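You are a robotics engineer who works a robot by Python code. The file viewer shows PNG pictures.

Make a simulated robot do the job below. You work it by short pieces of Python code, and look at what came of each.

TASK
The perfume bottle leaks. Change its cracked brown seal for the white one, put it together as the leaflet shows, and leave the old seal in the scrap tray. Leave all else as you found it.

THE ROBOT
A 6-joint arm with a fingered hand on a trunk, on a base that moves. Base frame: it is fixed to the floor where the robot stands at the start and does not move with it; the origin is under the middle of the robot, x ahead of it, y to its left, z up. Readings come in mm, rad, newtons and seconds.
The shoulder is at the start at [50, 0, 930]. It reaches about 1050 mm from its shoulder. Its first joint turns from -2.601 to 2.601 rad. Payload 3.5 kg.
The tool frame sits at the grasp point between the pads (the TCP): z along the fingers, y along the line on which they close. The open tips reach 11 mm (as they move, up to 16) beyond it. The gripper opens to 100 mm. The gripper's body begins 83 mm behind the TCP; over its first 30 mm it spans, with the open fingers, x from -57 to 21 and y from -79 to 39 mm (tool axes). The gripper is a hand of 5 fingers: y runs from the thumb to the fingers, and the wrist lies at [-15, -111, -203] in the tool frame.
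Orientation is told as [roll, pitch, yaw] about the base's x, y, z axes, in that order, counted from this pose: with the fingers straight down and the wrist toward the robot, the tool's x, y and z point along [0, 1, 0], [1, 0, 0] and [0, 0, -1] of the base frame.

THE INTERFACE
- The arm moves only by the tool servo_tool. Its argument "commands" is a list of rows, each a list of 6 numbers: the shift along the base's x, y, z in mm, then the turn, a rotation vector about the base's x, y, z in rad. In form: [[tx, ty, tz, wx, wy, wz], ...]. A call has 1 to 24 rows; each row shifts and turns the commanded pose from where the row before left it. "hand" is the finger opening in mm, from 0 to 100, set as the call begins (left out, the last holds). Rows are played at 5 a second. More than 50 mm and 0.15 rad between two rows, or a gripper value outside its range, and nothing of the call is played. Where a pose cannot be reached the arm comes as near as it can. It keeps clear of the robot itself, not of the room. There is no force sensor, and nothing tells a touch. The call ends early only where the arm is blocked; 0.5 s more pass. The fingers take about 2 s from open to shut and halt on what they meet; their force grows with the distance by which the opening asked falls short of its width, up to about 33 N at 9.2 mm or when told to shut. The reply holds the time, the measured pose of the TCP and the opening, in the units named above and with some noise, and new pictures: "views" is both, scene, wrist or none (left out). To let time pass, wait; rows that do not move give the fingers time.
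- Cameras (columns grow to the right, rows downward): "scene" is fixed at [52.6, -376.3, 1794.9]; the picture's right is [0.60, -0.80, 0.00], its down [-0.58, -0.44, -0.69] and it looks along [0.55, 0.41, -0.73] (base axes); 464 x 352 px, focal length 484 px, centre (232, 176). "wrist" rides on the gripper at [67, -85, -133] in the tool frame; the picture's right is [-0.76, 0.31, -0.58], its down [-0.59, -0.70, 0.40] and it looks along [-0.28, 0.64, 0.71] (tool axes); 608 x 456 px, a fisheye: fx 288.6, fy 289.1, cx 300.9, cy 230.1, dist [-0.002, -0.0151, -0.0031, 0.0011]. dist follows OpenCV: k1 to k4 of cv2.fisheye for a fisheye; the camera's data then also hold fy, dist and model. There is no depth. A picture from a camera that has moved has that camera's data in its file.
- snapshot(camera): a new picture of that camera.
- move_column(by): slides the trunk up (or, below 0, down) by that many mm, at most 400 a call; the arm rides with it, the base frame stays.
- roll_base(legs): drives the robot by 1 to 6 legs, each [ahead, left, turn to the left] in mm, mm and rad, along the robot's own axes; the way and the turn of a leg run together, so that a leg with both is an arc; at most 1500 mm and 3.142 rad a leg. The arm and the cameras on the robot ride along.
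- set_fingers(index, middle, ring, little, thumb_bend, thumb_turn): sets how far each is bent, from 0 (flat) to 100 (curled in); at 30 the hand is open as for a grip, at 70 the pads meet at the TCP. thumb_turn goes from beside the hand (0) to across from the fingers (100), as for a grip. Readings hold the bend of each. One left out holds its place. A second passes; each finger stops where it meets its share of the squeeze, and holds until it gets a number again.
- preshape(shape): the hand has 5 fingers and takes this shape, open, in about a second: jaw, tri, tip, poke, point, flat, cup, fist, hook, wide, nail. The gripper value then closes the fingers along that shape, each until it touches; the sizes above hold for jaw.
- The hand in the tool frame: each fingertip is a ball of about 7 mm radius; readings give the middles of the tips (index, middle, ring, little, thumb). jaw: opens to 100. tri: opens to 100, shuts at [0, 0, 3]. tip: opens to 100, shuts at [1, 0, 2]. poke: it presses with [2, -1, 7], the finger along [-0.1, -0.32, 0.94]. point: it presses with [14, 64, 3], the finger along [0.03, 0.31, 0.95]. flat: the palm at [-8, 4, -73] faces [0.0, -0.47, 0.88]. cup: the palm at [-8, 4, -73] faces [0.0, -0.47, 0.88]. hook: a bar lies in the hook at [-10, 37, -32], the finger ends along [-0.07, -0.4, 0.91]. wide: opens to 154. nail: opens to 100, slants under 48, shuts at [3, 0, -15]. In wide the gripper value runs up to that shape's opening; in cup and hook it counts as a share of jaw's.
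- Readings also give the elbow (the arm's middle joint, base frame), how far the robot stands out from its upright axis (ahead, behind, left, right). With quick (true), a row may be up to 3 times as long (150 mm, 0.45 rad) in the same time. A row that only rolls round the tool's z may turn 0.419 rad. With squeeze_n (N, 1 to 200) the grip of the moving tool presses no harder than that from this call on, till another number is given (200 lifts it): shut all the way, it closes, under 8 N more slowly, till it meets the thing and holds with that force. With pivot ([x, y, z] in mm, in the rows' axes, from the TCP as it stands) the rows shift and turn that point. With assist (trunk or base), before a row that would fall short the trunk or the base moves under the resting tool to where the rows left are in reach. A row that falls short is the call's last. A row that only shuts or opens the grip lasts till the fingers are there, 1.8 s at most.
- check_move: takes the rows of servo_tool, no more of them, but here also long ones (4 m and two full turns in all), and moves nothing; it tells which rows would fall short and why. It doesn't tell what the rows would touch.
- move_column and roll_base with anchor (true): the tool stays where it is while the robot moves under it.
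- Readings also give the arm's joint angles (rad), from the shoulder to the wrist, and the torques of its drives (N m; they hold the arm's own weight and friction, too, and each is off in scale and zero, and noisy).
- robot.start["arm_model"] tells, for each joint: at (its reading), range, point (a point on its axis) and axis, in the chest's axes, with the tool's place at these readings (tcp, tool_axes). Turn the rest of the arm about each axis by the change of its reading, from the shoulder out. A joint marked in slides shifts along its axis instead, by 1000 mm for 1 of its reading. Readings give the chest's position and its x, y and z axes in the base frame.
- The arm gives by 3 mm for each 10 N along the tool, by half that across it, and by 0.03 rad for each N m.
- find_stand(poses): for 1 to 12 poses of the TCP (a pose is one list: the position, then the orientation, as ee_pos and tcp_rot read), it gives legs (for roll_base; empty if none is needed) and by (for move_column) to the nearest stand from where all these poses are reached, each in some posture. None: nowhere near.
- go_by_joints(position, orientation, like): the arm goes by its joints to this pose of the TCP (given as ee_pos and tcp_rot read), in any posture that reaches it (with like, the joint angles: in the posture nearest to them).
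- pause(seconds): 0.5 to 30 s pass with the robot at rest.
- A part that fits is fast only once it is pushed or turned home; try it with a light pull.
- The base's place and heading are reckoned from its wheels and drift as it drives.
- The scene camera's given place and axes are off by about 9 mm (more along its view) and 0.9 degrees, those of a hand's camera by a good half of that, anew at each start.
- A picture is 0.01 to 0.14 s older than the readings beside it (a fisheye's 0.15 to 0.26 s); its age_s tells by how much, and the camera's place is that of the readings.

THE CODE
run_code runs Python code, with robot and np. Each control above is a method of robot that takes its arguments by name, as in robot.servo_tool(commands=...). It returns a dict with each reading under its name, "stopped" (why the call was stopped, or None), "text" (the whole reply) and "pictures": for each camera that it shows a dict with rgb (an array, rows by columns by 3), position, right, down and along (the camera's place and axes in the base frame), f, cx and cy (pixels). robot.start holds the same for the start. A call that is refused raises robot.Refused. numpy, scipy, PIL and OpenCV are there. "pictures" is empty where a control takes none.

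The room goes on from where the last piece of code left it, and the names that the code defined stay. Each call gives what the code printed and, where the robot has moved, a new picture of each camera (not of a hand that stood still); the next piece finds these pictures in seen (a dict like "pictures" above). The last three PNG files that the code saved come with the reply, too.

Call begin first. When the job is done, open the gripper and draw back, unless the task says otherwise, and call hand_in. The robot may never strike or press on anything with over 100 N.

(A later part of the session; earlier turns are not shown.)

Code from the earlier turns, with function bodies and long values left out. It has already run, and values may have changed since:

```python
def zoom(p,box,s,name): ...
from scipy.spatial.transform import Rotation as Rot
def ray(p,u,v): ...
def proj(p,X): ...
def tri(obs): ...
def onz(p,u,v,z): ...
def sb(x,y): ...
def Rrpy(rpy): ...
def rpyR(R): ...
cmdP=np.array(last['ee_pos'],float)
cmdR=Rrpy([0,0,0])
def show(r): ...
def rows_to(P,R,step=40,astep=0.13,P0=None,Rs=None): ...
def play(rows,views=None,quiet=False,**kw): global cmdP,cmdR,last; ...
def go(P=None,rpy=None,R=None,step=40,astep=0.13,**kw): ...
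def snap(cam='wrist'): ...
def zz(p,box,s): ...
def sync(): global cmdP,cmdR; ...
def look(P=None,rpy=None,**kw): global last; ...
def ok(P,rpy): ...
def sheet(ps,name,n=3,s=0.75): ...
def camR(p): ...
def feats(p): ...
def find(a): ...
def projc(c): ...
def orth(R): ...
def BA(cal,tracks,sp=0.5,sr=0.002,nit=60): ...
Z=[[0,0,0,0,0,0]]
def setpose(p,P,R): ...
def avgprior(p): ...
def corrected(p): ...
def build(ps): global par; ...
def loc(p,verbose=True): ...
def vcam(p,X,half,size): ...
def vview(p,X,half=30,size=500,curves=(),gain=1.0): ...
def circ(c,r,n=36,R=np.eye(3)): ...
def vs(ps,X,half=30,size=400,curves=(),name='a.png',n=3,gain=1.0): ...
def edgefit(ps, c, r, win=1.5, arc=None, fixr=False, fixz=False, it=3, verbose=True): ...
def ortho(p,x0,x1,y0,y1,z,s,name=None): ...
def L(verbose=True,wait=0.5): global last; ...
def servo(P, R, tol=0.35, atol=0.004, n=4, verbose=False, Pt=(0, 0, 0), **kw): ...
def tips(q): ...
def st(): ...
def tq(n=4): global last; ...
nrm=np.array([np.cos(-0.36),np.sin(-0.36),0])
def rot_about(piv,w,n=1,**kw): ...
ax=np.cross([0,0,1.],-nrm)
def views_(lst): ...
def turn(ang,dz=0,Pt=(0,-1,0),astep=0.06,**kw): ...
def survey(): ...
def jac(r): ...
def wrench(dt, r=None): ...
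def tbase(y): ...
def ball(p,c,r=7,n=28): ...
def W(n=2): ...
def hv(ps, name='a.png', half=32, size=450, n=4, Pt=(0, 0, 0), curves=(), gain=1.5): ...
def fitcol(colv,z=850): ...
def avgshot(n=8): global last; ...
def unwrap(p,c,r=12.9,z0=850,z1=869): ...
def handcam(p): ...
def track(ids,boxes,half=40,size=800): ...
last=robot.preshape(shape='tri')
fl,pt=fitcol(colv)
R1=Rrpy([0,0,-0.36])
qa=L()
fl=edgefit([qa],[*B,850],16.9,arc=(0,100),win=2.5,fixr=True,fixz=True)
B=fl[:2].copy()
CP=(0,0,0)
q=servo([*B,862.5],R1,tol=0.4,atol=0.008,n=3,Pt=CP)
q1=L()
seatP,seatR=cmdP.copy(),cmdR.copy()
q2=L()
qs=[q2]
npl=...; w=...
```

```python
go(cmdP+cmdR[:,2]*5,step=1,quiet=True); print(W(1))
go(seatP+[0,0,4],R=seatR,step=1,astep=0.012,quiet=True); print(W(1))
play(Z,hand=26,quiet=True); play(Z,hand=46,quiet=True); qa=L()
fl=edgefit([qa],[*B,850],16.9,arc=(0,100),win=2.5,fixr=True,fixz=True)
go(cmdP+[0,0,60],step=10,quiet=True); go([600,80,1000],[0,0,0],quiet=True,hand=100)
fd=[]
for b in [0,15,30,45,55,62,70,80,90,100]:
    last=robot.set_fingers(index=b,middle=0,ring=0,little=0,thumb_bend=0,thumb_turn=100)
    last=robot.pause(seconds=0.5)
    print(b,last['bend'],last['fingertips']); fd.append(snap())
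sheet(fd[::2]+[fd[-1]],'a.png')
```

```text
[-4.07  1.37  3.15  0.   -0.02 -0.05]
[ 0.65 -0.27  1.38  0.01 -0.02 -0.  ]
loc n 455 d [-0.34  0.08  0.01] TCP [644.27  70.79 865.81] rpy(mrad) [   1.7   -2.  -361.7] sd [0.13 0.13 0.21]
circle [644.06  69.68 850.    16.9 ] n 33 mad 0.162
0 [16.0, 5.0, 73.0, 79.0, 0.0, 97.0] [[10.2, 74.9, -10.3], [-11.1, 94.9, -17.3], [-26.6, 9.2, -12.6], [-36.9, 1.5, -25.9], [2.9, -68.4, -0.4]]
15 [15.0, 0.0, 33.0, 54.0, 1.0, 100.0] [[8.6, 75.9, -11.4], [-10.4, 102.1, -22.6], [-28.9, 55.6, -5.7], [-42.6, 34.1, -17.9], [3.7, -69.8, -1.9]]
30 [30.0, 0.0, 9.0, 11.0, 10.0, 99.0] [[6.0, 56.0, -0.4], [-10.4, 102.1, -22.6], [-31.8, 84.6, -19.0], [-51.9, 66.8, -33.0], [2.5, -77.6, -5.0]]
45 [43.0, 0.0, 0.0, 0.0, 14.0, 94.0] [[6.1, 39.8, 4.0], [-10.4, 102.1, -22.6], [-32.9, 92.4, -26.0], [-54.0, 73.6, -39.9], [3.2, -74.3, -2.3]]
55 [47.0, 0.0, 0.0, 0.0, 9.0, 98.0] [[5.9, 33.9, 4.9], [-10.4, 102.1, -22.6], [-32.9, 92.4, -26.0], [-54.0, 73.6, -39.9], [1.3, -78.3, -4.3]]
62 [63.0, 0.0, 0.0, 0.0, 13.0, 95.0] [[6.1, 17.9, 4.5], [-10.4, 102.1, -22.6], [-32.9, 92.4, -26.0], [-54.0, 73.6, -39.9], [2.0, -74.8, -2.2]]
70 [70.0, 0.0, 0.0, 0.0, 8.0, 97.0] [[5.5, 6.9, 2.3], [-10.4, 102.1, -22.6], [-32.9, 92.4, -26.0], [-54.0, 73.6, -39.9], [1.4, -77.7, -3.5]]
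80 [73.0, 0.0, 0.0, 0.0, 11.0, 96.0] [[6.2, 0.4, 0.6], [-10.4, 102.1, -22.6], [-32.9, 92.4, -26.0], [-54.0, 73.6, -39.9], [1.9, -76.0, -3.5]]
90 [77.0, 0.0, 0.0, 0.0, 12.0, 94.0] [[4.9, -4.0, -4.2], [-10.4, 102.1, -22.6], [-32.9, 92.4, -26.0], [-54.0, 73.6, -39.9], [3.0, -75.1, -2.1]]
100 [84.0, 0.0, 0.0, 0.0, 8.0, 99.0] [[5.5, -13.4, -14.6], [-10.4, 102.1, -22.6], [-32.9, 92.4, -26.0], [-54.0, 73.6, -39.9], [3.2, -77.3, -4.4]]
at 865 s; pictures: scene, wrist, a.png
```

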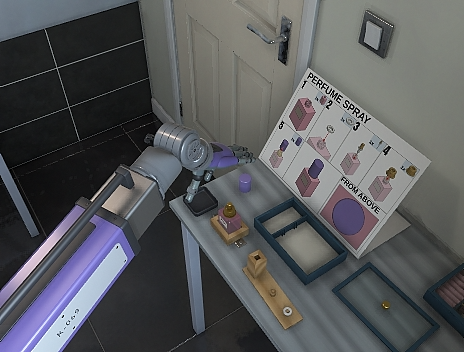

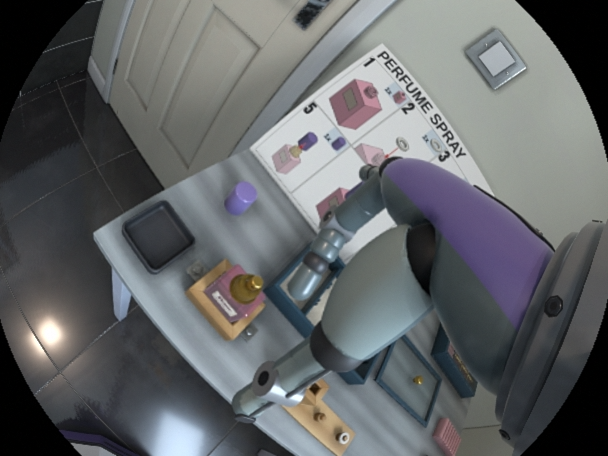

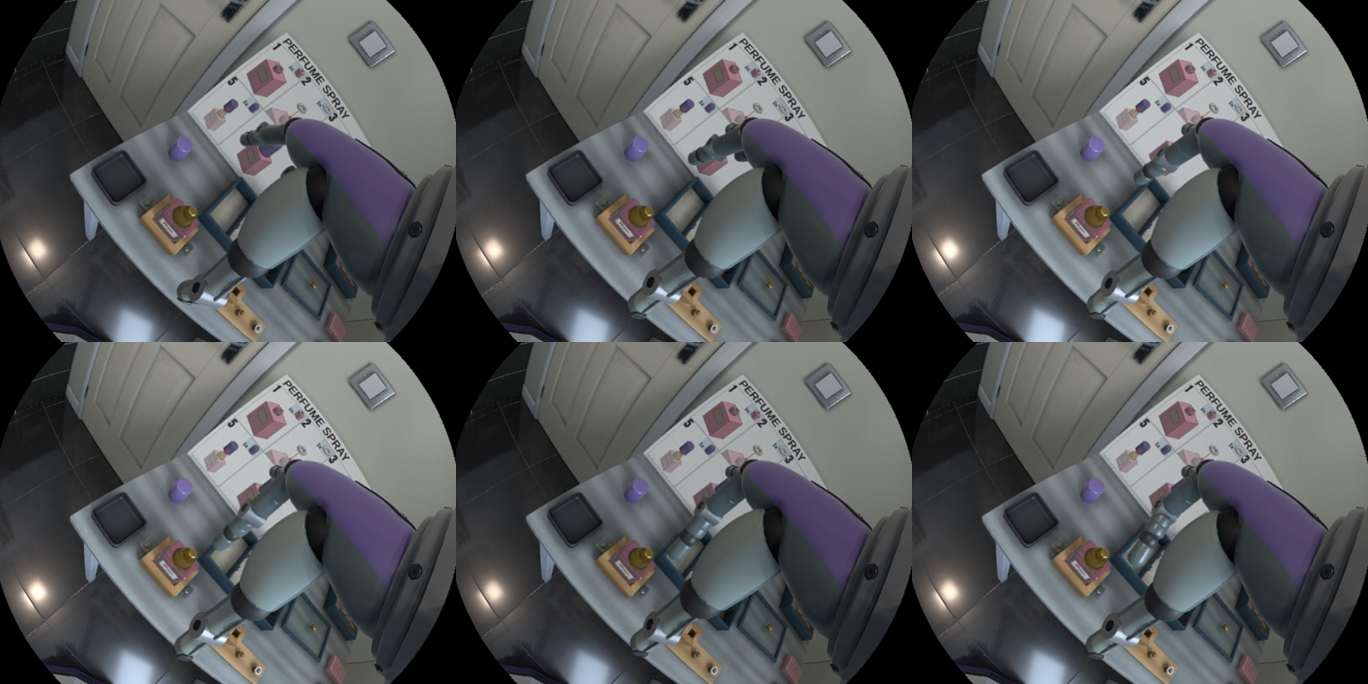

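```python
last=robot.preshape(shape='tri'); play(Z*2,hand=70,quiet=True); play(Z,hand=44,quiet=True); st()
B=fl[:2].copy(); R1=Rrpy([0,0,-0.7]); CP=(0,0,0)
go([*B,915],R=R1,quiet=True); go([*B,868],step=8,quiet=True); qa=L()
fl=edgefit([qa],[*B,850],16.9,arc=(0,100),win=2.5,fixr=True,fixz=True); B=fl[:2].copy()
q=servo([*B,862],R1,tol=0.4,atol=0.008,n=3,Pt=CP); print(W(2))
play(Z,hand=28,quiet=True,squeeze_n=10); play(Z*3,hand=0,squeeze_n=10,quiet=True); q1=L(); st(); print(W(2))
qs=[q,q1]
for i in range(9):
    go(cmdP+[0,0,-2],step=1,quiet=True); w=W(1); qq=L(wait=0,verbose=False); qs.append(qq); print(i,cmdP[2].round(1),qq['P'],w,[last['fingertips'][k] for k in (0,1,4)])
    if np.hypot(*w[:2])>6 or w[2]<-30: break
hv(qs,n=5,size=360,half=40);
```

```text
gap 43.5 tips [[9.7, 28.0, 4.0], [-9.3, 27.8, 4.2], [0.0, -29.4, 2.7]] tq [0.31, 15.37, -0.06, 3.22, -0.18, 0.77, 0.06]
loc n 380 d [ 0.37 -0.06  0.54] TCP [643.94  74.   869.52] rpy(mrad) [   1.5    3.5 -702.6] sd [0.24 0.17 0.29]
circle [644.23  69.75 850.    16.9 ] n 32 mad 0.19
servo it 3 err [-0.09  0.04  0.48] ang mrad [-1.32 -3.78 -6.8 ] TCP [644.32  69.71 861.52]
[-0.15 -0.19  0.23  0.01 -0.03 -0.02]
loc n 377 d [ 1.11  1.35 -0.56] TCP [644.47  69.85 861.06] rpy(mrad) [  -1.4    3.3 -694.5] sd [0.18 0.14 0.24]
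  gap 21.6 tips [[9.3, 15.6, 3.2], [-7.5, 15.7, 2.9], [-0.3, -19.5, 3.2]] tq [0.49, 16.81, -0.17, -3.3, -0.69, 0.45, 0.05]
[ 0.06 -0.03  0.41 -0.01  0.03 -0.01]
0 858.7 [643.83  69.59 860.69] [-1.3  -0.32 -4.1  -0.09 -0.07 -0.03] [[9.3, 15.0, 4.0], [-9.1, 14.5, 3.7], [0.1, -19.7, 1.8]]
1 856.7 [643.86  69.6  860.3 ] [-0.89  0.22 -6.3   0.01 -0.    0.03] [[9.3, 15.0, 4.0], [-8.7, 14.9, 2.9], [0.1, -19.7, 1.8]]
2 854.7 [643.82  69.96 860.26] [-1.09 -0.42 -9.18  0.07 -0.01  0.19] [[9.3, 15.0, 4.0], [-8.7, 14.9, 2.9], [-0.1, -19.6, 1.9]]
3 852.7 [643.76  69.84 859.55] [ -2.51  -1.15 -12.62  -0.01  -0.02   0.1 ] [[9.3, 15.0, 4.0], [-8.7, 14.9, 2.9], [-0.1, -19.6, 1.9]]
4 850.7 [643.55  69.8  859.22] [ -1.16   0.03 -17.13  -0.03   0.     0.03] [[9.5, 13.8, 3.8], [-8.6, 15.1, 2.2], [0.3, -19.2, 2.8]]
5 848.7 [643.32  69.78 859.54] [ -1.27  -0.4  -21.65   0.    -0.04   0.09] [[9.5, 13.8, 3.8], [-8.6, 15.1, 2.2], [0.3, -19.2, 2.8]]
6 846.7 [643.59  69.66 859.04] [ -0.42  -1.62 -26.01  -0.02  -0.07   0.07] [[9.5, 13.8, 3.8], [-8.6, 15.1, 2.2], [0.3, -19.2, 2.8]]
7 844.7 [643.42  69.51 858.86] [ -0.68  -2.02 -30.43  -0.03  -0.06  -0.02] [[9.5, 13.8, 3.8], [-8.6, 15.1, 2.2], [0.3, -19.2, 2.8]]
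at 892 s; pictures: scene, wrist, a.png
```

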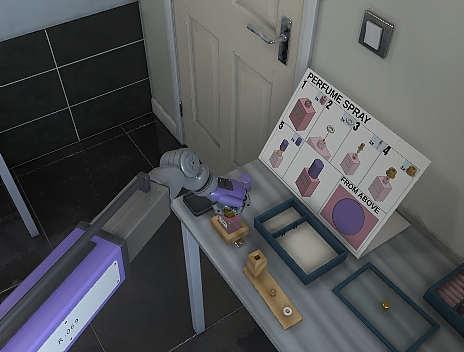

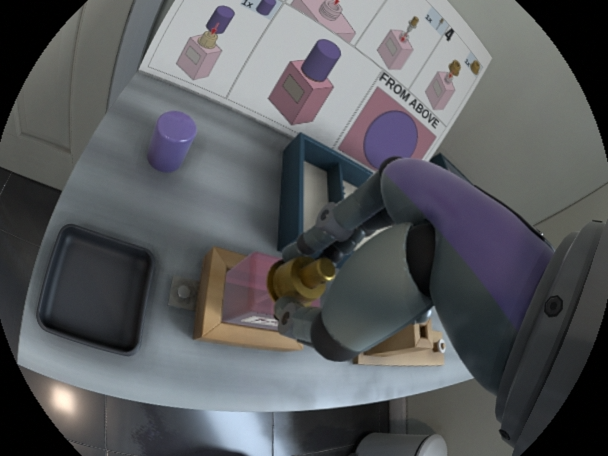

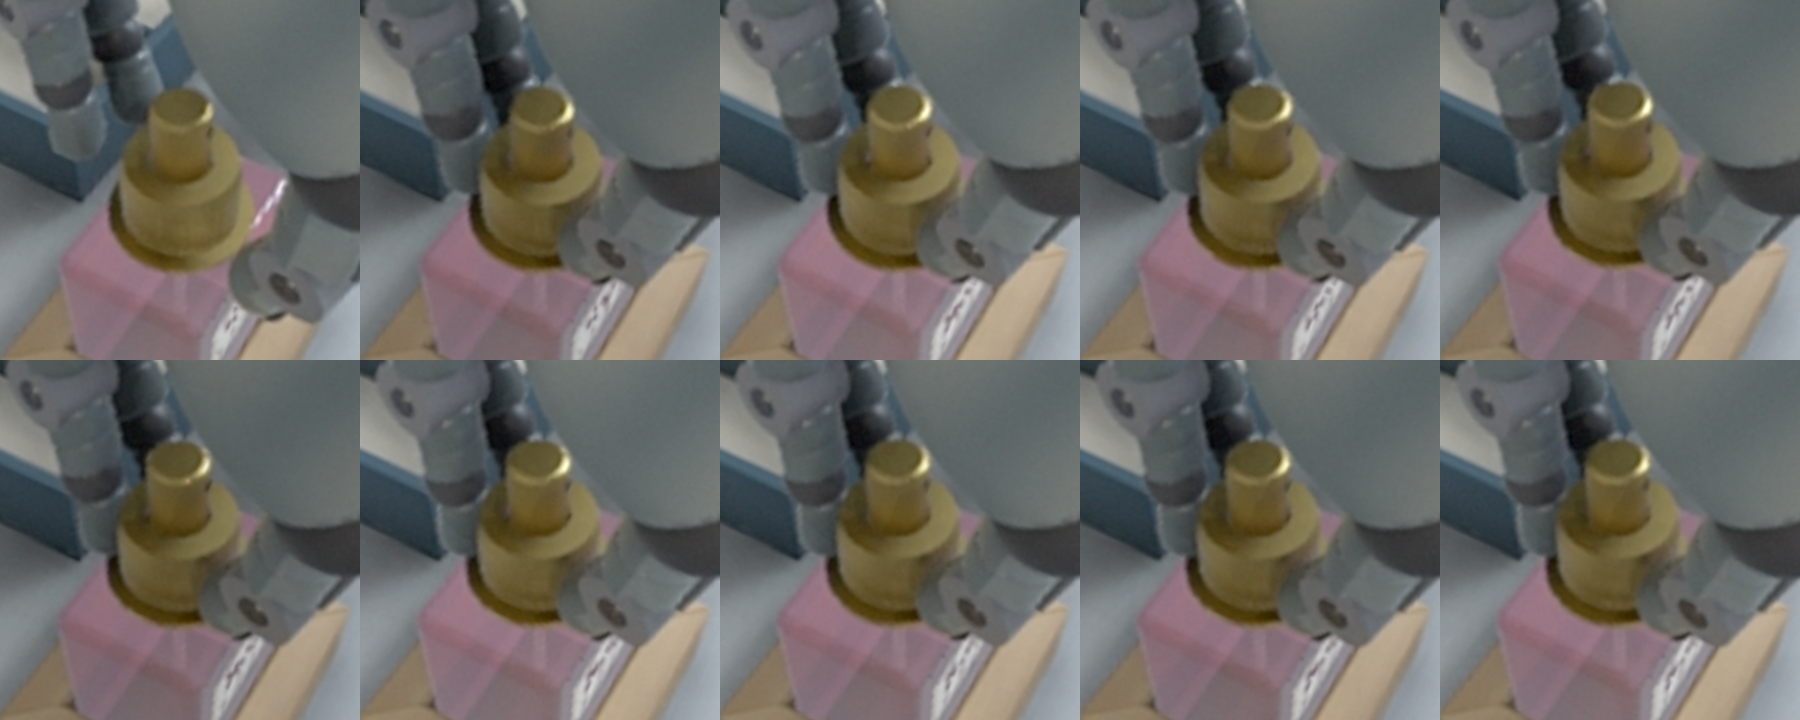

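```python
qs=[qs[-1]]; CP=(0,-0.5,0)
def tp(): return [last['fingertips'][k] for k in (0,1,4)]
for i in range(16):
    turn(0.035,0,Pt=CP,astep=0.035,quiet=True); w=W(3); qs.append(snap()); print(i,w,last['ee_pos'][2],tp())
    if np.hypot(*w[:2])>7 or abs(last['fingertips'][4][0])>5: break
hv(qs,n=6,size=300,half=40);
```

```text
0 [  0.48   0.11 -30.42  -0.06  -0.05   0.11] 859.1 [[9.5, 13.8, 3.8], [-8.6, 15.1, 2.2], [0.8, -18.9, 1.6]]
1 [  1.21  -0.11 -30.84  -0.08  -0.06   0.12] 859.1 [[9.4, 16.6, 4.6], [-8.6, 15.1, 2.2], [0.8, -18.9, 1.6]]
2 [  0.28   1.91 -29.79  -0.09  -0.07   0.18] 859.0 [[9.4, 16.6, 4.6], [-9.5, 15.3, 1.8], [1.9, -18.7, 0.8]]
3 [ -0.03   0.74 -29.73  -0.04  -0.05   0.16] 858.2 [[8.7, 15.2, 4.1], [-10.1, 13.7, 2.1], [3.4, -17.1, 0.5]]
4 [  1.75   2.92 -28.44  -0.08  -0.05   0.14] 858.3 [[8.7, 15.2, 4.1], [-10.1, 13.7, 2.1], [3.4, -17.1, 0.5]]
5 [  0.88   1.96 -28.4   -0.1   -0.03   0.18] 858.3 [[9.0, 16.2, 4.8], [-10.0, 12.4, 2.0], [3.9, -17.4, 0.8]]
6 [  1.69   4.59 -27.98  -0.1   -0.02   0.17] 858.2 [[9.0, 16.2, 4.8], [-10.0, 12.4, 2.0], [3.9, -17.4, 0.8]]
7 [  2.07   4.64 -27.73  -0.08  -0.04   0.23] 858.4 [[9.0, 16.2, 4.8], [-10.0, 12.4, 2.0], [5.4, -15.5, 1.5]]
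at 908 s; pictures: scene, wrist, a.png
```

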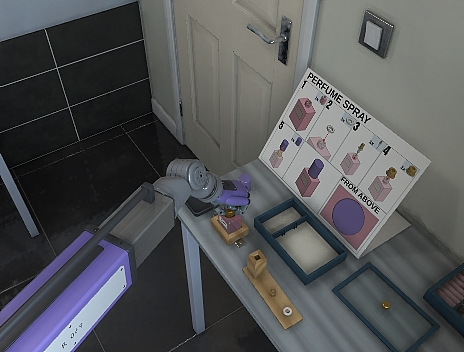

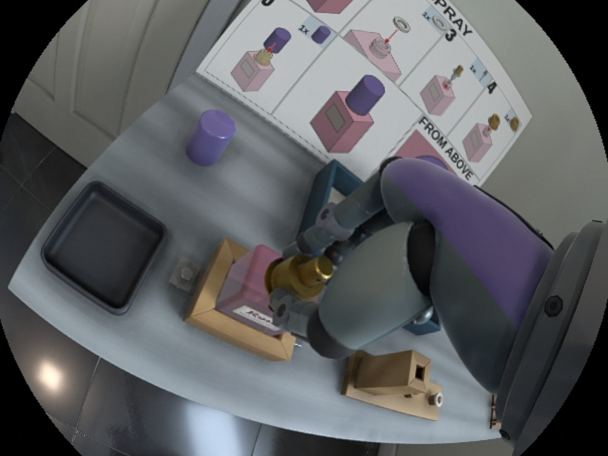

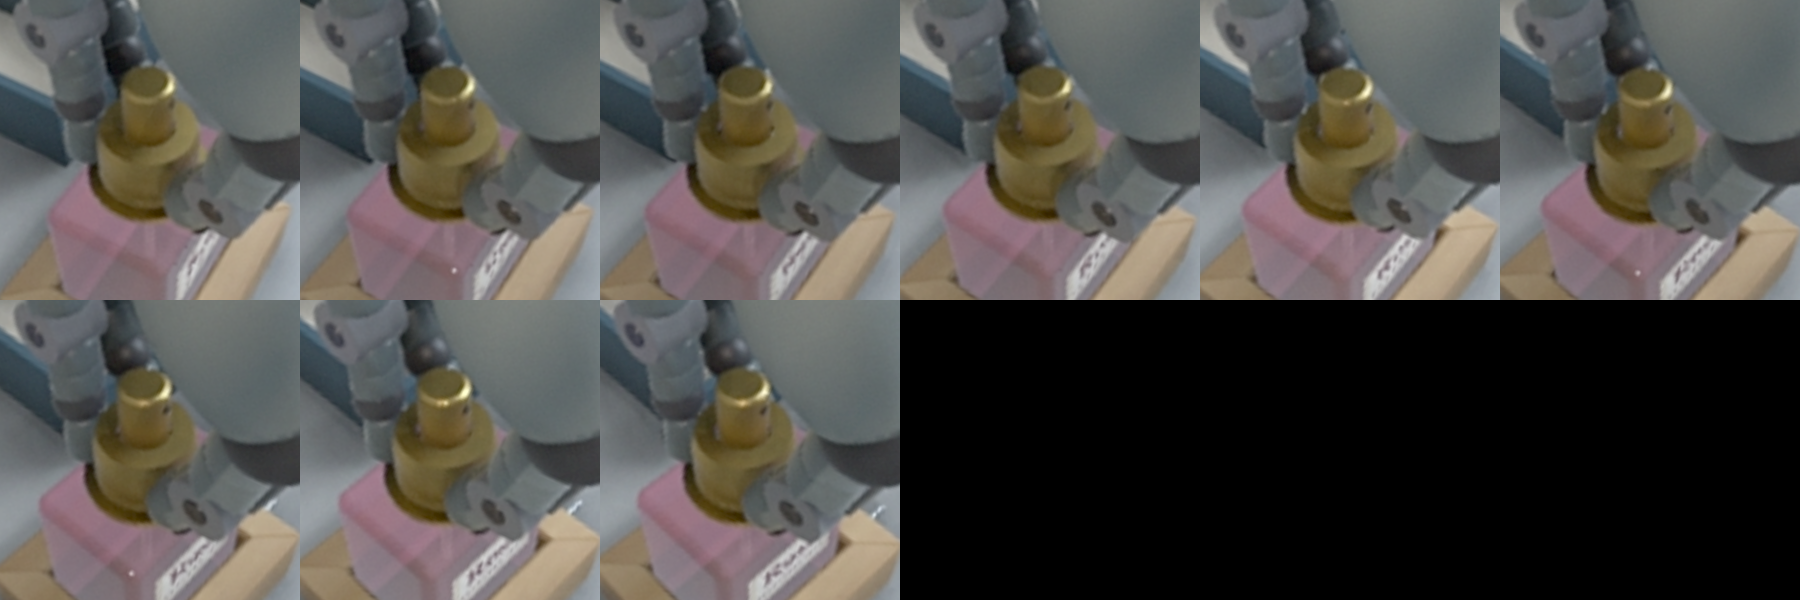

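```python
turn(-0.2,0,Pt=CP,astep=0.035,quiet=True)
go(cmdP+[0,0,16],step=2,quiet=True); print(W(1))
play(Z,hand=26,quiet=True); play(Z,hand=46,quiet=True); go(cmdP+[0,0,55],step=10,quiet=True); play(Z,hand=80,quiet=True)
colv=survey(); fl,pt=fitcol(colv); print('pump top - flange',pt[2]-fl[2])
capv=views_([([750,60,915],[0,0,0.5]),([760,90,900],[0,0,0]),([720,120,910],[0,0,-0.5])])
cp=edgefit(capv,[783,125,822],16.9,win=4,fixr=True); cp=edgefit(capv,cp[:3],16.9,fixr=True)
cb=edgefit(capv,[*cp[:2],780],17.2,arc=(0,70),fixr=True,win=2)
vs(capv,[*cp[:2],805],half=45,size=500,curves=[circ(cp[:3],cp[3]),circ(cb[:3],cb[3])]);
```

```text
[ 0.44  0.4   1.5   0.01 -0.02  0.05]
loc n 530 d [0.67 0.41 0.29] TCP [599.56  43.04 911.68] rpy(mrad) [   1.9   -0.5 -506.6] sd [0.14 0.14 0.27]
loc n 574 d [-1.09  0.44 -1.49] TCP [631.42  13.45 908.25] rpy(mrad) [-1.  -0.4 -5.7] sd [0.08 0.11 0.17]
loc n 472 d [ 0.17  0.42 -0.23] TCP [659.69  55.01 914.75] rpy(mrad) [-0.6  0.5 -5.7] sd [0.09 0.11 0.18]
loc n 277 d [ 0.94 -0.36 -1.22] TCP [680.34  24.36 912.07] rpy(mrad) [  4.6   1.8 599.9] sd [0.11 0.16 0.23]
circle [643.57  69.29 849.98  16.9 ] n 132 mad 0.159
circle [643.18  69.38 883.67   6.3 ] n 132 mad 0.311
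pump top - flange 33.684576233534244
loc n 226 d [ 0.02 -0.27 -0.25] TCP [750.64  62.9  913.87] rpy(mrad) [  0.3   2.5 495.8] sd [0.12 0.2  0.26]
loc n 237 d [-0.07 -0.37 -0.63] TCP [760.54  93.7  900.81] rpy(mrad) [ 2.2 -1.1 -3.6] sd [0.17 0.24 0.37]
loc n 359 d [-0.26 -0.03 -0.36] TCP [719.39 124.6  911.19] rpy(mrad) [  -0.4    2.6 -501.6] sd [0.2  0.15 0.3 ]
circle [782.19 123.02 821.82  16.9 ] n 180 mad 0.265
circle [782.49 122.98 821.59  16.9 ] n 180 mad 0.304
circle [783.11 123.68 778.95  17.2 ] n 69 mad 0.148
at 930 s; pictures: scene, wrist, a.png
```

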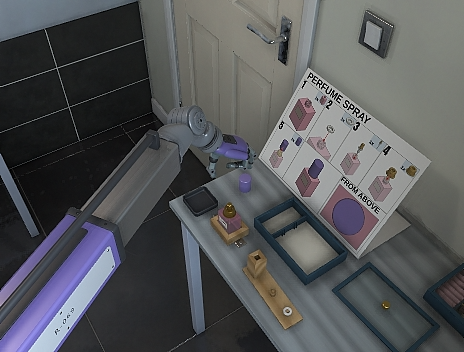

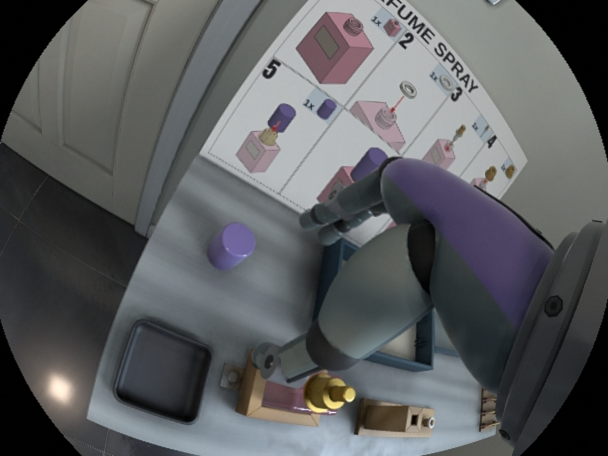

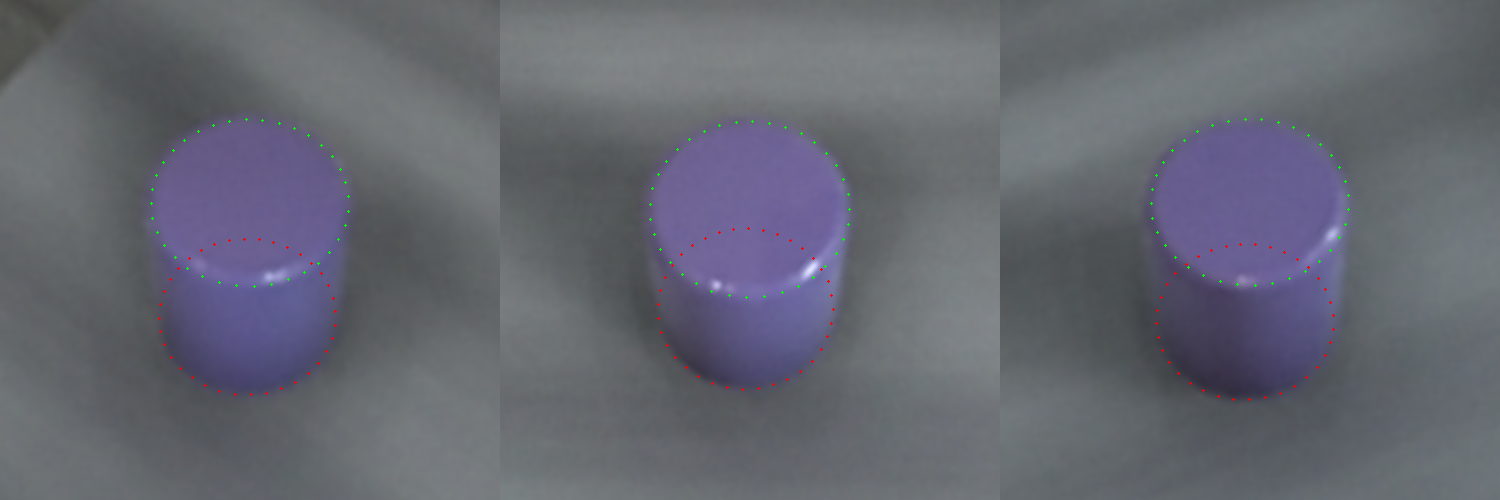

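```python
def resync():
    global cmdP,cmdR
    q=L(verbose=False); cmdP=q['P'].copy(); cmdR=q['R'].copy(); return q
go([760,123,910],[0,0,0],quiet=True,hand=56); resync()
CAP=np.array([782.7,123.3]); Rv=Rrpy([0,0,0])
go([*CAP,860],R=Rv,quiet=True); go([*CAP,806],step=10,quiet=True)
q=servo([*CAP,803.5],Rv,tol=0.6,atol=0.008,n=3)
c0=edgefit([q],[*CAP,821.7],16.9,arc=(0,130),fixr=True,fixz=True,win=2)
play(Z,hand=38,quiet=True,squeeze_n=10); play(Z*3,hand=0,squeeze_n=10,quiet=True); q1=L(); st()
go(cmdP+[0,0,25],step=4,quiet=True); q2=L(); st()
def hfit(p,c,r,**kw):
    # circle fit in the hand's frame (x, -y, -z of the tool); returns tool coordinates
    e=edgefit([handcam(p)],np.array(c)*[1,-1,-1],r,verbose=False,**kw); return e*[1,-1,-1,1]
zt=q1['P'][2]-821.7; zb=q1['P'][2]-779.5
for qq in (q,q1,q2):
    a=hfit(qq,[0,0,zt],16.9,arc=(0,125),fixr=True,fixz=True,win=2.5); b=hfit(qq,[0,0,zb],17.2,arc=(0,80),fixr=True,fixz=True,win=2.5); print(a,b)
hv([q,q1,q2],n=3,size=550,half=40,curves=[circ(a[:3],a[3]),circ(b[:3],b[3])]);
```

```text
servo it 2 err [-0.33 -0.01  0.54] ang mrad [-0.22  0.66 -1.22] TCP [783.03 123.31 802.96]
circle [782.76 123.47 821.7   16.9 ] n 41 mad 0.562
loc n 35 d [ 0.13 -0.44 -0.01] TCP [782.85 123.42 802.87] rpy(mrad) [ 0.3 -0.5  1.2] sd [0.35 0.32 0.35]
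  gap 27.7 tips [[9.2, 21.8, 4.1], [-9.4, 20.4, 4.1], [-0.4, -22.2, 2.6]] tq [0.48, 20.2, -0.36, -5.55, -0.06, 0.72, 0.09]
loc n 90 d [ 0.39 -0.08 -1.3 ] TCP [784.48 123.03 827.7 ] rpy(mrad) [-0.2 -2.2 -0.3] sd [0.33 0.29 0.47]
  gap 27.7 tips [[9.2, 21.8, 4.1], [-9.4, 20.4, 4.1], [-0.4, -22.2, 2.6]] tq [0.02, 20.42, -0.53, -3.93, -0.11, 0.67, 0.05]
[ -0.21  -0.68 -18.83  16.9 ] [ 0.39 -0.38 23.37 17.2 ]
[  0.33   1.17 -18.83  16.9 ] [ 0.69  1.01 23.37 17.2 ]
[  0.49   1.02 -18.83  16.9 ] [ 0.67  1.03 23.37 17.2 ]
at 943 s; pictures: scene, wrist, a.png
```

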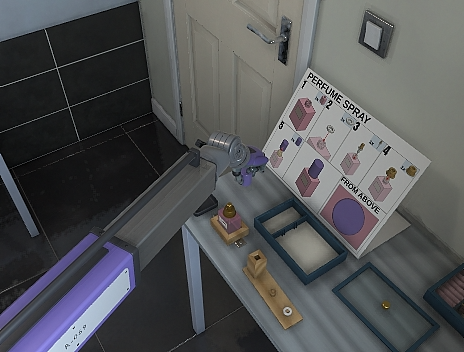

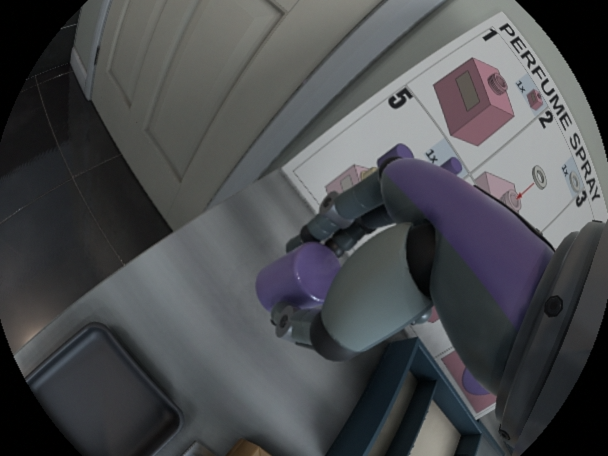

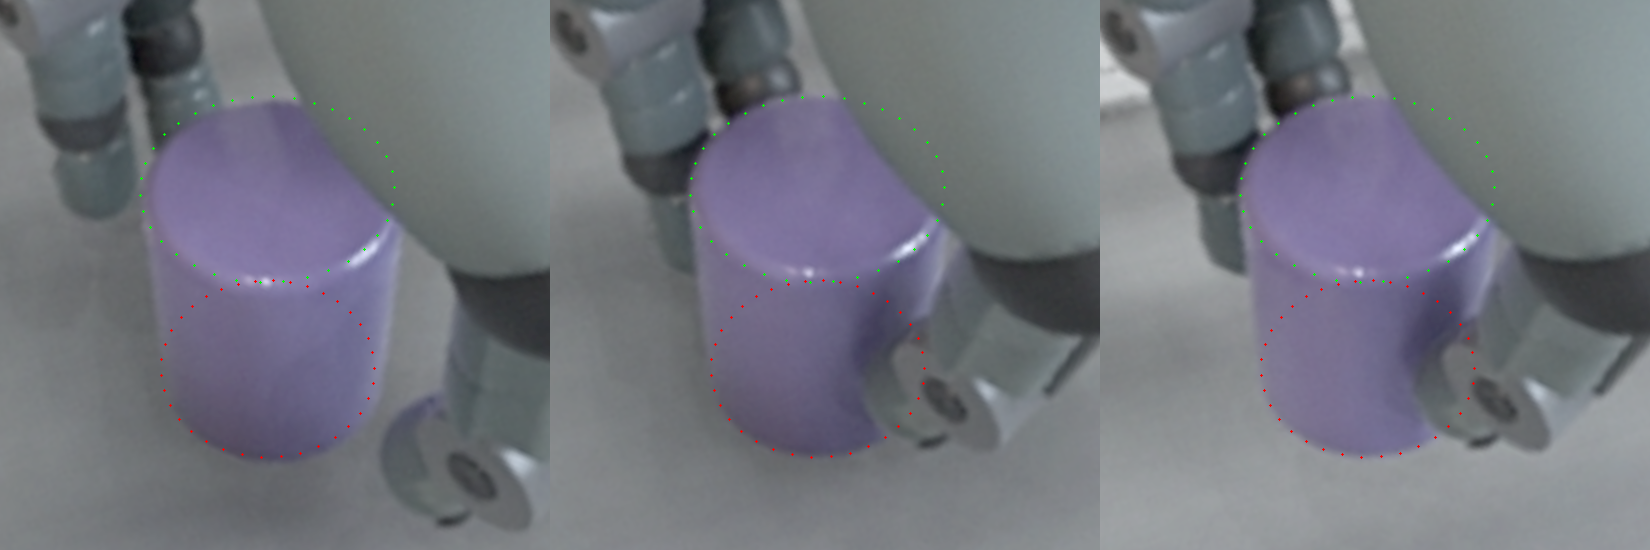

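```python
B=fl[:2].copy(); CB=np.array([0.55,1.1,23.4])
go(cmdP+[0,0,110],step=20,quiet=True); go([*B,935],step=20,quiet=True)
go([B[0]-1.1,B[1]-0.5,900],step=5,quiet=True)
q=servo([*B,873],Rv,tol=0.35,atol=0.008,n=4,Pt=CB); w0=W(3); print(w0); qs=[q]
for i in range(12):
    go(cmdP+[0,0,-2.5],step=1.25,quiet=True); w=W(1); qq=L(wait=0,verbose=False); qs.append(qq); print(i,qq['P']+qq['R']@CB,w)
    if np.hypot(*w[:2])>3 or w[2]<-7: break
vs(qs[::2]+[qs[-1]],[*B,865],half=45,size=450,n=4);
```

```text
servo it 4 err [ 0.77  0.3  -0.42] ang mrad [ 2.15 -1.39 -0.31] TCP [641.73  68.49 896.82]
[ 1.07  0.03 -0.68  0.02  0.07  0.05]
0 [643.52  68.37 870.82] [ 0.65  0.41  0.05 -0.04  0.04 -0.01]
1 [643.45  68.67 869.15] [ 0.79  0.3  -0.1  -0.05  0.07 -0.01]
2 [643.44  68.63 866.32] [ 0.74  0.06 -0.31 -0.    0.03 -0.04]
3 [643.63  69.   863.23] [ 0.81  0.28 -0.65 -0.04  0.03  0.05]
4 [643.86  68.58 861.04] [ 0.9  -0.59  0.13  0.06  0.09  0.14]
5 [643.89  68.73 858.43] [ 0.53  0.35 -0.16 -0.03  0.04 -0.  ]
6 [643.71  69.07 856.11] [ 0.45 -0.09  0.41  0.03  0.06  0.07]
7 [643.75  69.29 854.06] [ 0.41 -0.33 -0.55  0.03  0.03 -0.02]
8 [643.98  69.37 851.34] [ 0.31 -0.14 -0.02 -0.01  0.01 -0.03]
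9 [643.96  68.75 850.18] [-0.93 -0.24 -2.56  0.02  0.    0.06]
10 [643.63  68.6  849.54] [-1.59 -0.99 -4.9   0.02  0.01  0.12]
11 [643.59  68.89 848.86] [-0.77 -0.39 -9.94  0.04  0.01  0.03]
at 969 s; pictures: scene, wrist, a.png
```

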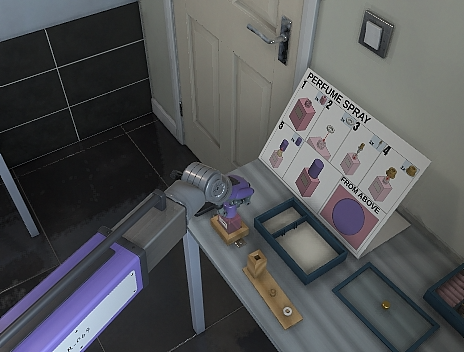

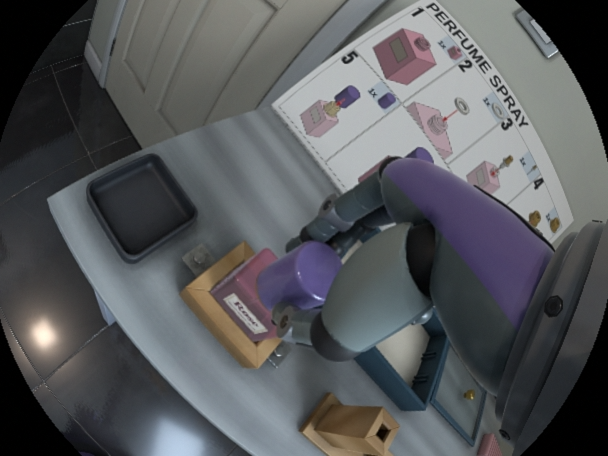

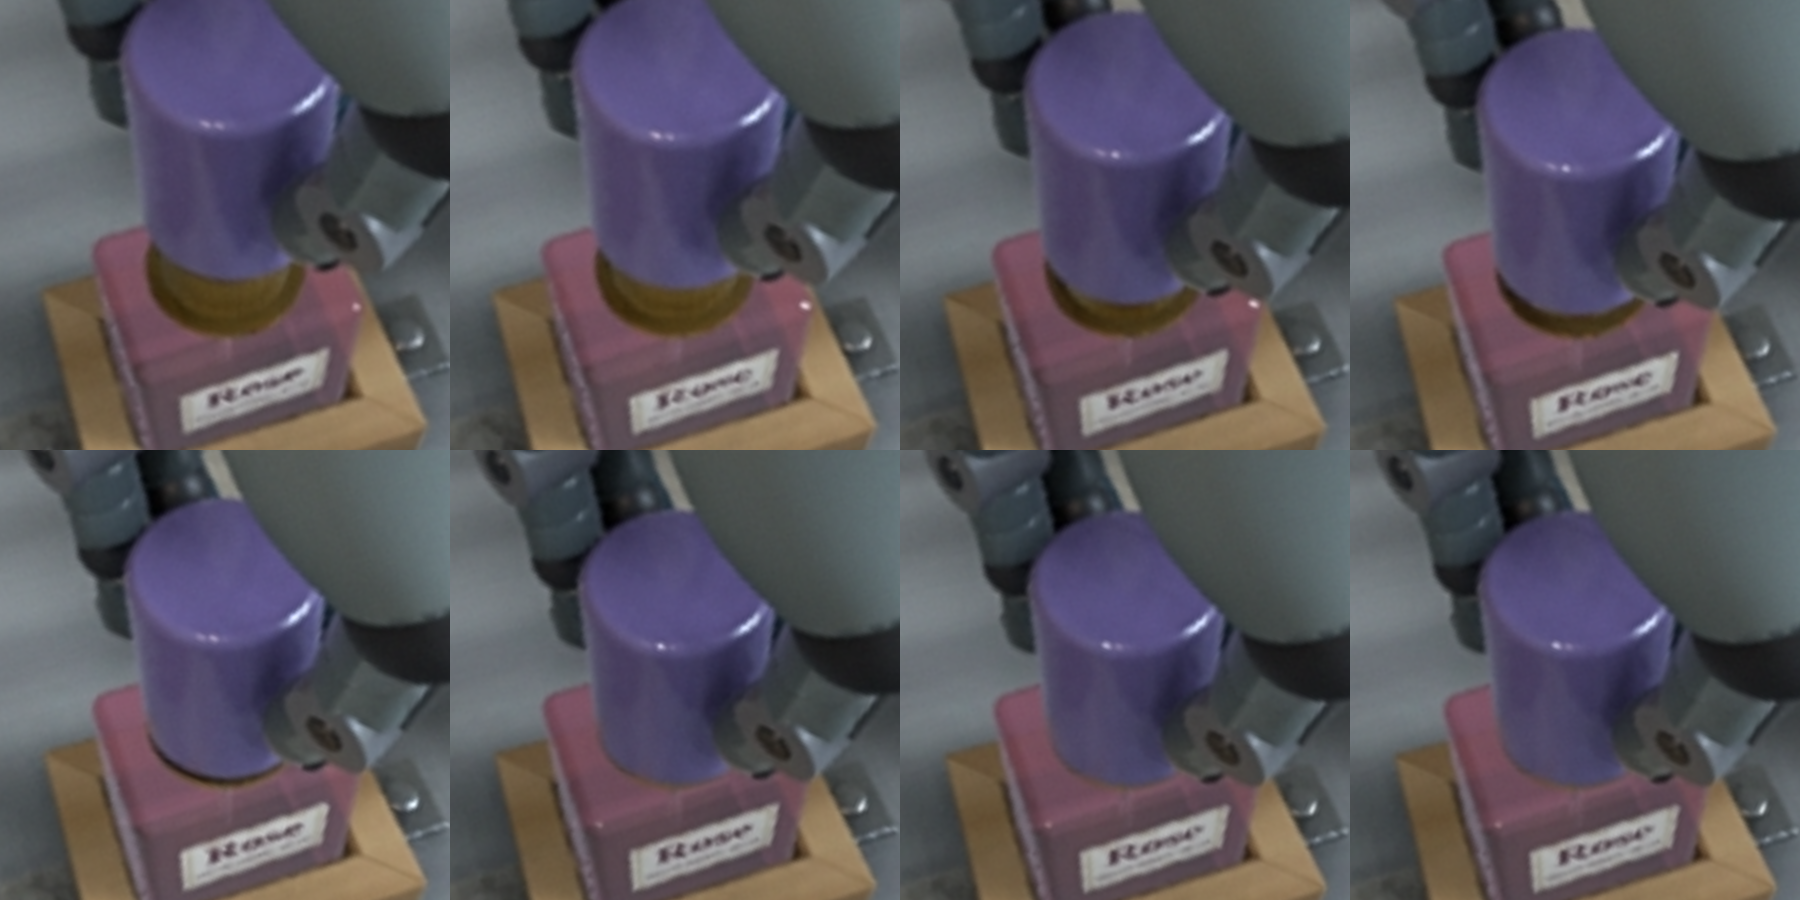

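```python
qs=[qq]
for i in range(5):
    go(cmdP+[0,0,2],step=1,quiet=True); w=W(2); qq=L(wait=0,verbose=False); qs.append(qq); print(i,qq['P']+qq['R']@CB,w)
vs(qs,[*B,850],half=42,size=500,n=3);
```

```text
0 [643.67  69.39 849.  ] [-0.15 -0.76 -7.82  0.03  0.01  0.08]
1 [643.43  67.94 849.61] [-0.51 -1.3  -3.43 -0.    0.02 -0.01]
2 [643.6   68.75 849.85] [ 0.31 -0.39 -1.02  0.   -0.    0.04]
3 [643.59  68.79 851.24] [0.01 0.12 1.88 0.01 0.02 0.03]
4 [643.59  68.68 853.63] [ 0.67  0.17  1.55 -0.02  0.04  0.02]
at 978 s; pictures: scene, wrist, a.png
```

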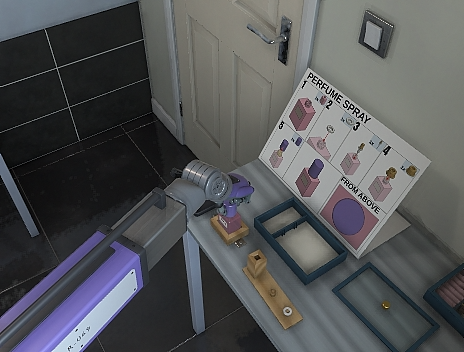

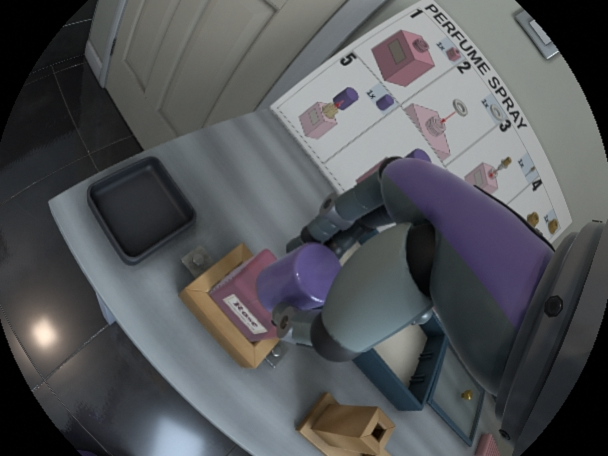

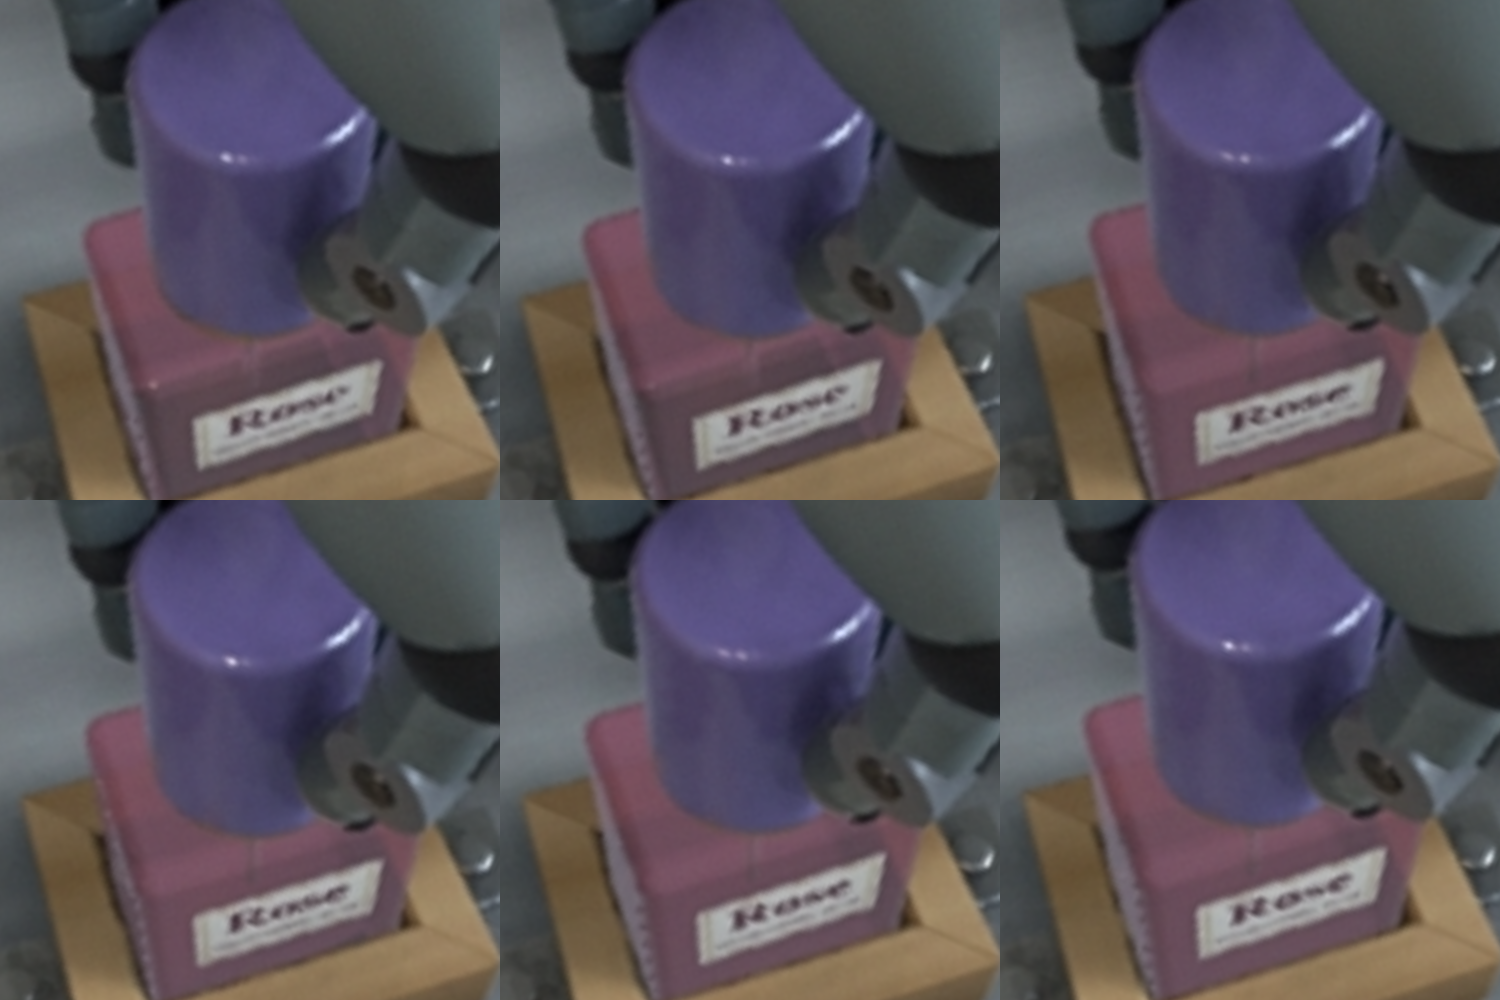

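```python
go(cmdP+[0,0,-4.5],step=1,quiet=True); print(W(3)); CP=(0.5,1.1,0); qs=[snap()]
for i in range(9):
    turn(0.035,0,Pt=CP,astep=0.035,quiet=True); w=W(4); qs.append(snap()); print(i,w,tp())
    if np.hypot(*w[:2])>3.5 or abs(last['fingertips'][4][0])>4 or w[5]>0.2: break
hv(qs,n=5,size=360,half=45,Pt=(0,0,10));
```

```text
[-0.92 -0.71 -2.55  0.02 -0.02  0.  ]
0 [-0.32  0.46 -0.42 -0.06  0.03 -0.08] [[8.7, 21.1, 3.9], [-9.3, 19.8, 4.6], [-0.1, -22.2, 2.2]]
1 [ 0.99 -0.77 -0.02 -0.02  0.01  0.03] [[8.7, 21.1, 3.9], [-9.6, 20.4, 3.0], [-0.5, -21.8, 3.5]]
2 [ 0.69 -0.47 -0.32  0.    0.01  0.06] [[8.7, 21.1, 3.9], [-9.0, 20.6, 4.1], [-0.5, -21.8, 3.5]]
3 [ 0.45 -0.09 -0.45 -0.02  0.01  0.03] [[8.7, 21.1, 3.9], [-9.0, 20.6, 4.1], [-0.5, -21.8, 3.5]]
4 [ 0.12 -0.18 -1.17  0.02 -0.    0.06] [[10.5, 19.8, 4.5], [-8.4, 21.2, 3.9], [-0.8, -22.4, 2.9]]
5 [ 0.33 -0.11 -0.35  0.    0.03 -0.04] [[9.1, 21.5, 3.1], [-8.4, 21.2, 3.9], [-0.8, -22.4, 2.9]]
6 [-0.31  0.85 -0.62 -0.03  0.    0.02] [[7.6, 20.9, 3.8], [-9.1, 20.3, 4.3], [0.8, -22.0, 2.6]]
7 [ 0.1   0.68 -0.24 -0.03 -0.   -0.  ] [[9.0, 20.5, 4.1], [-9.2, 21.5, 3.3], [0.8, -22.0, 2.6]]
8 [-0.06  0.58 -0.1  -0.02  0.01  0.09] [[9.0, 20.5, 4.1], [-9.3, 21.3, 4.6], [0.8, -22.0, 2.6]]
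at 1003 s; pictures: scene, wrist, a.png
```

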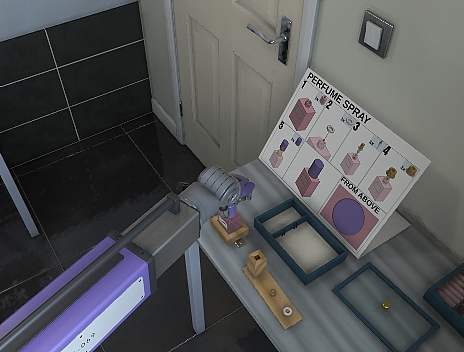

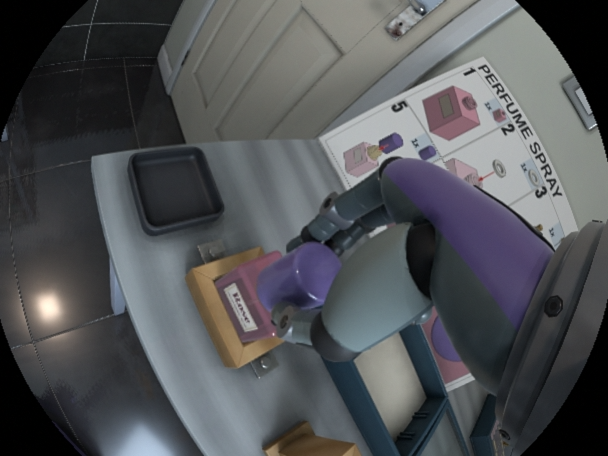

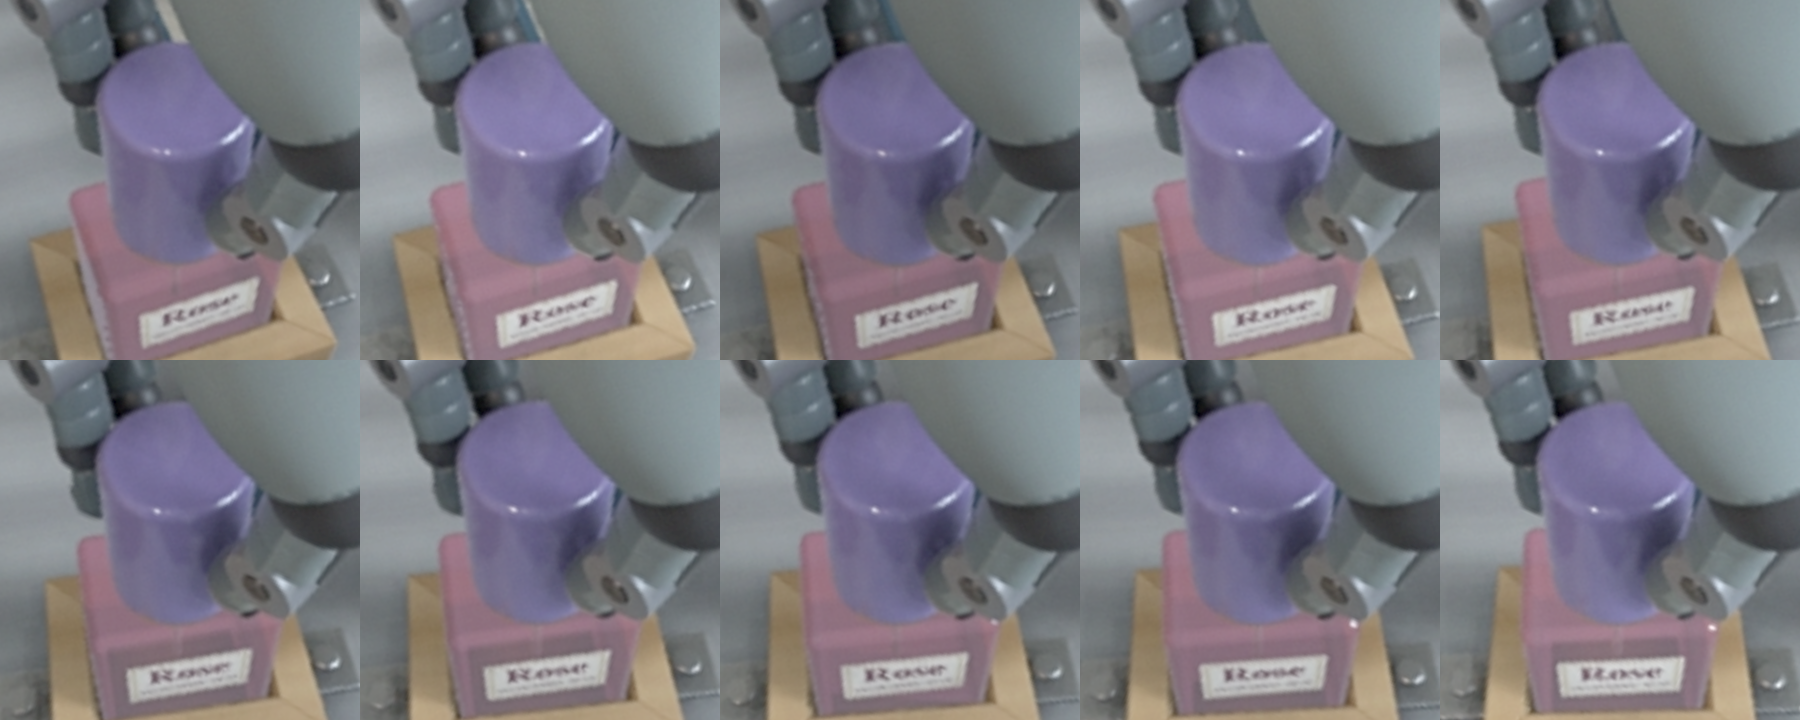

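```python
turn(-0.45,0,Pt=CP,astep=0.05,quiet=True)
seatP,seatR=cmdP.copy(),cmdR.copy(); w=W(2); print(w); n=0
for i in range(12):
    rot_about([*B,790],ax*0.012,quiet=True); w=W(1); n+=1
    if -w[:3]@nrm>3.2: break
print(n,w); qs=[L(wait=0)]
for i in range(8):
    go(cmdP-cmdR[:,2]*1.2,quiet=True); w=W(1); print(i,w)
qs.append(L(wait=0))
vs(qs,[635,69,850],half=45,size=500,n=3);
```

```text
[ 1.12  0.41  0.24 -0.05  0.04 -0.2 ]
10 [-3.7   0.52 -3.26  0.   -0.1   0.11]
loc n 471 d [-0.1   0.    0.16] TCP [633.81  71.58 874.22] rpy(mrad) [ -29.7 -116.7 -128.3] sd [0.15 0.2  0.3 ]
0 [-3.09  2.02 -1.36 -0.05 -0.06 -0.03]
1 [-4.05  1.07 -0.51 -0.06 -0.05 -0.03]
2 [-3.18  2.09  0.89 -0.06 -0.09 -0.05]
3 [-3.16  1.65  2.33 -0.01 -0.1   0.03]
4 [-3.31  1.9   4.69 -0.02 -0.13  0.01]
5 [-1.22  1.35  0.16 -0.06 -0.05 -0.02]
6 [-3.07  1.53  0.77 -0.05 -0.09  0.03]
7 [-1.19  0.53 -0.36 -0.04 -0.13  0.04]
loc n 486 d [-0.6  -0.11 -0.28] TCP [633.3   72.63 882.67] rpy(mrad) [ -29.8 -115.3 -127.9] sd [0.15 0.2  0.26]
at 1023 s; pictures: scene, wrist, a.png
```

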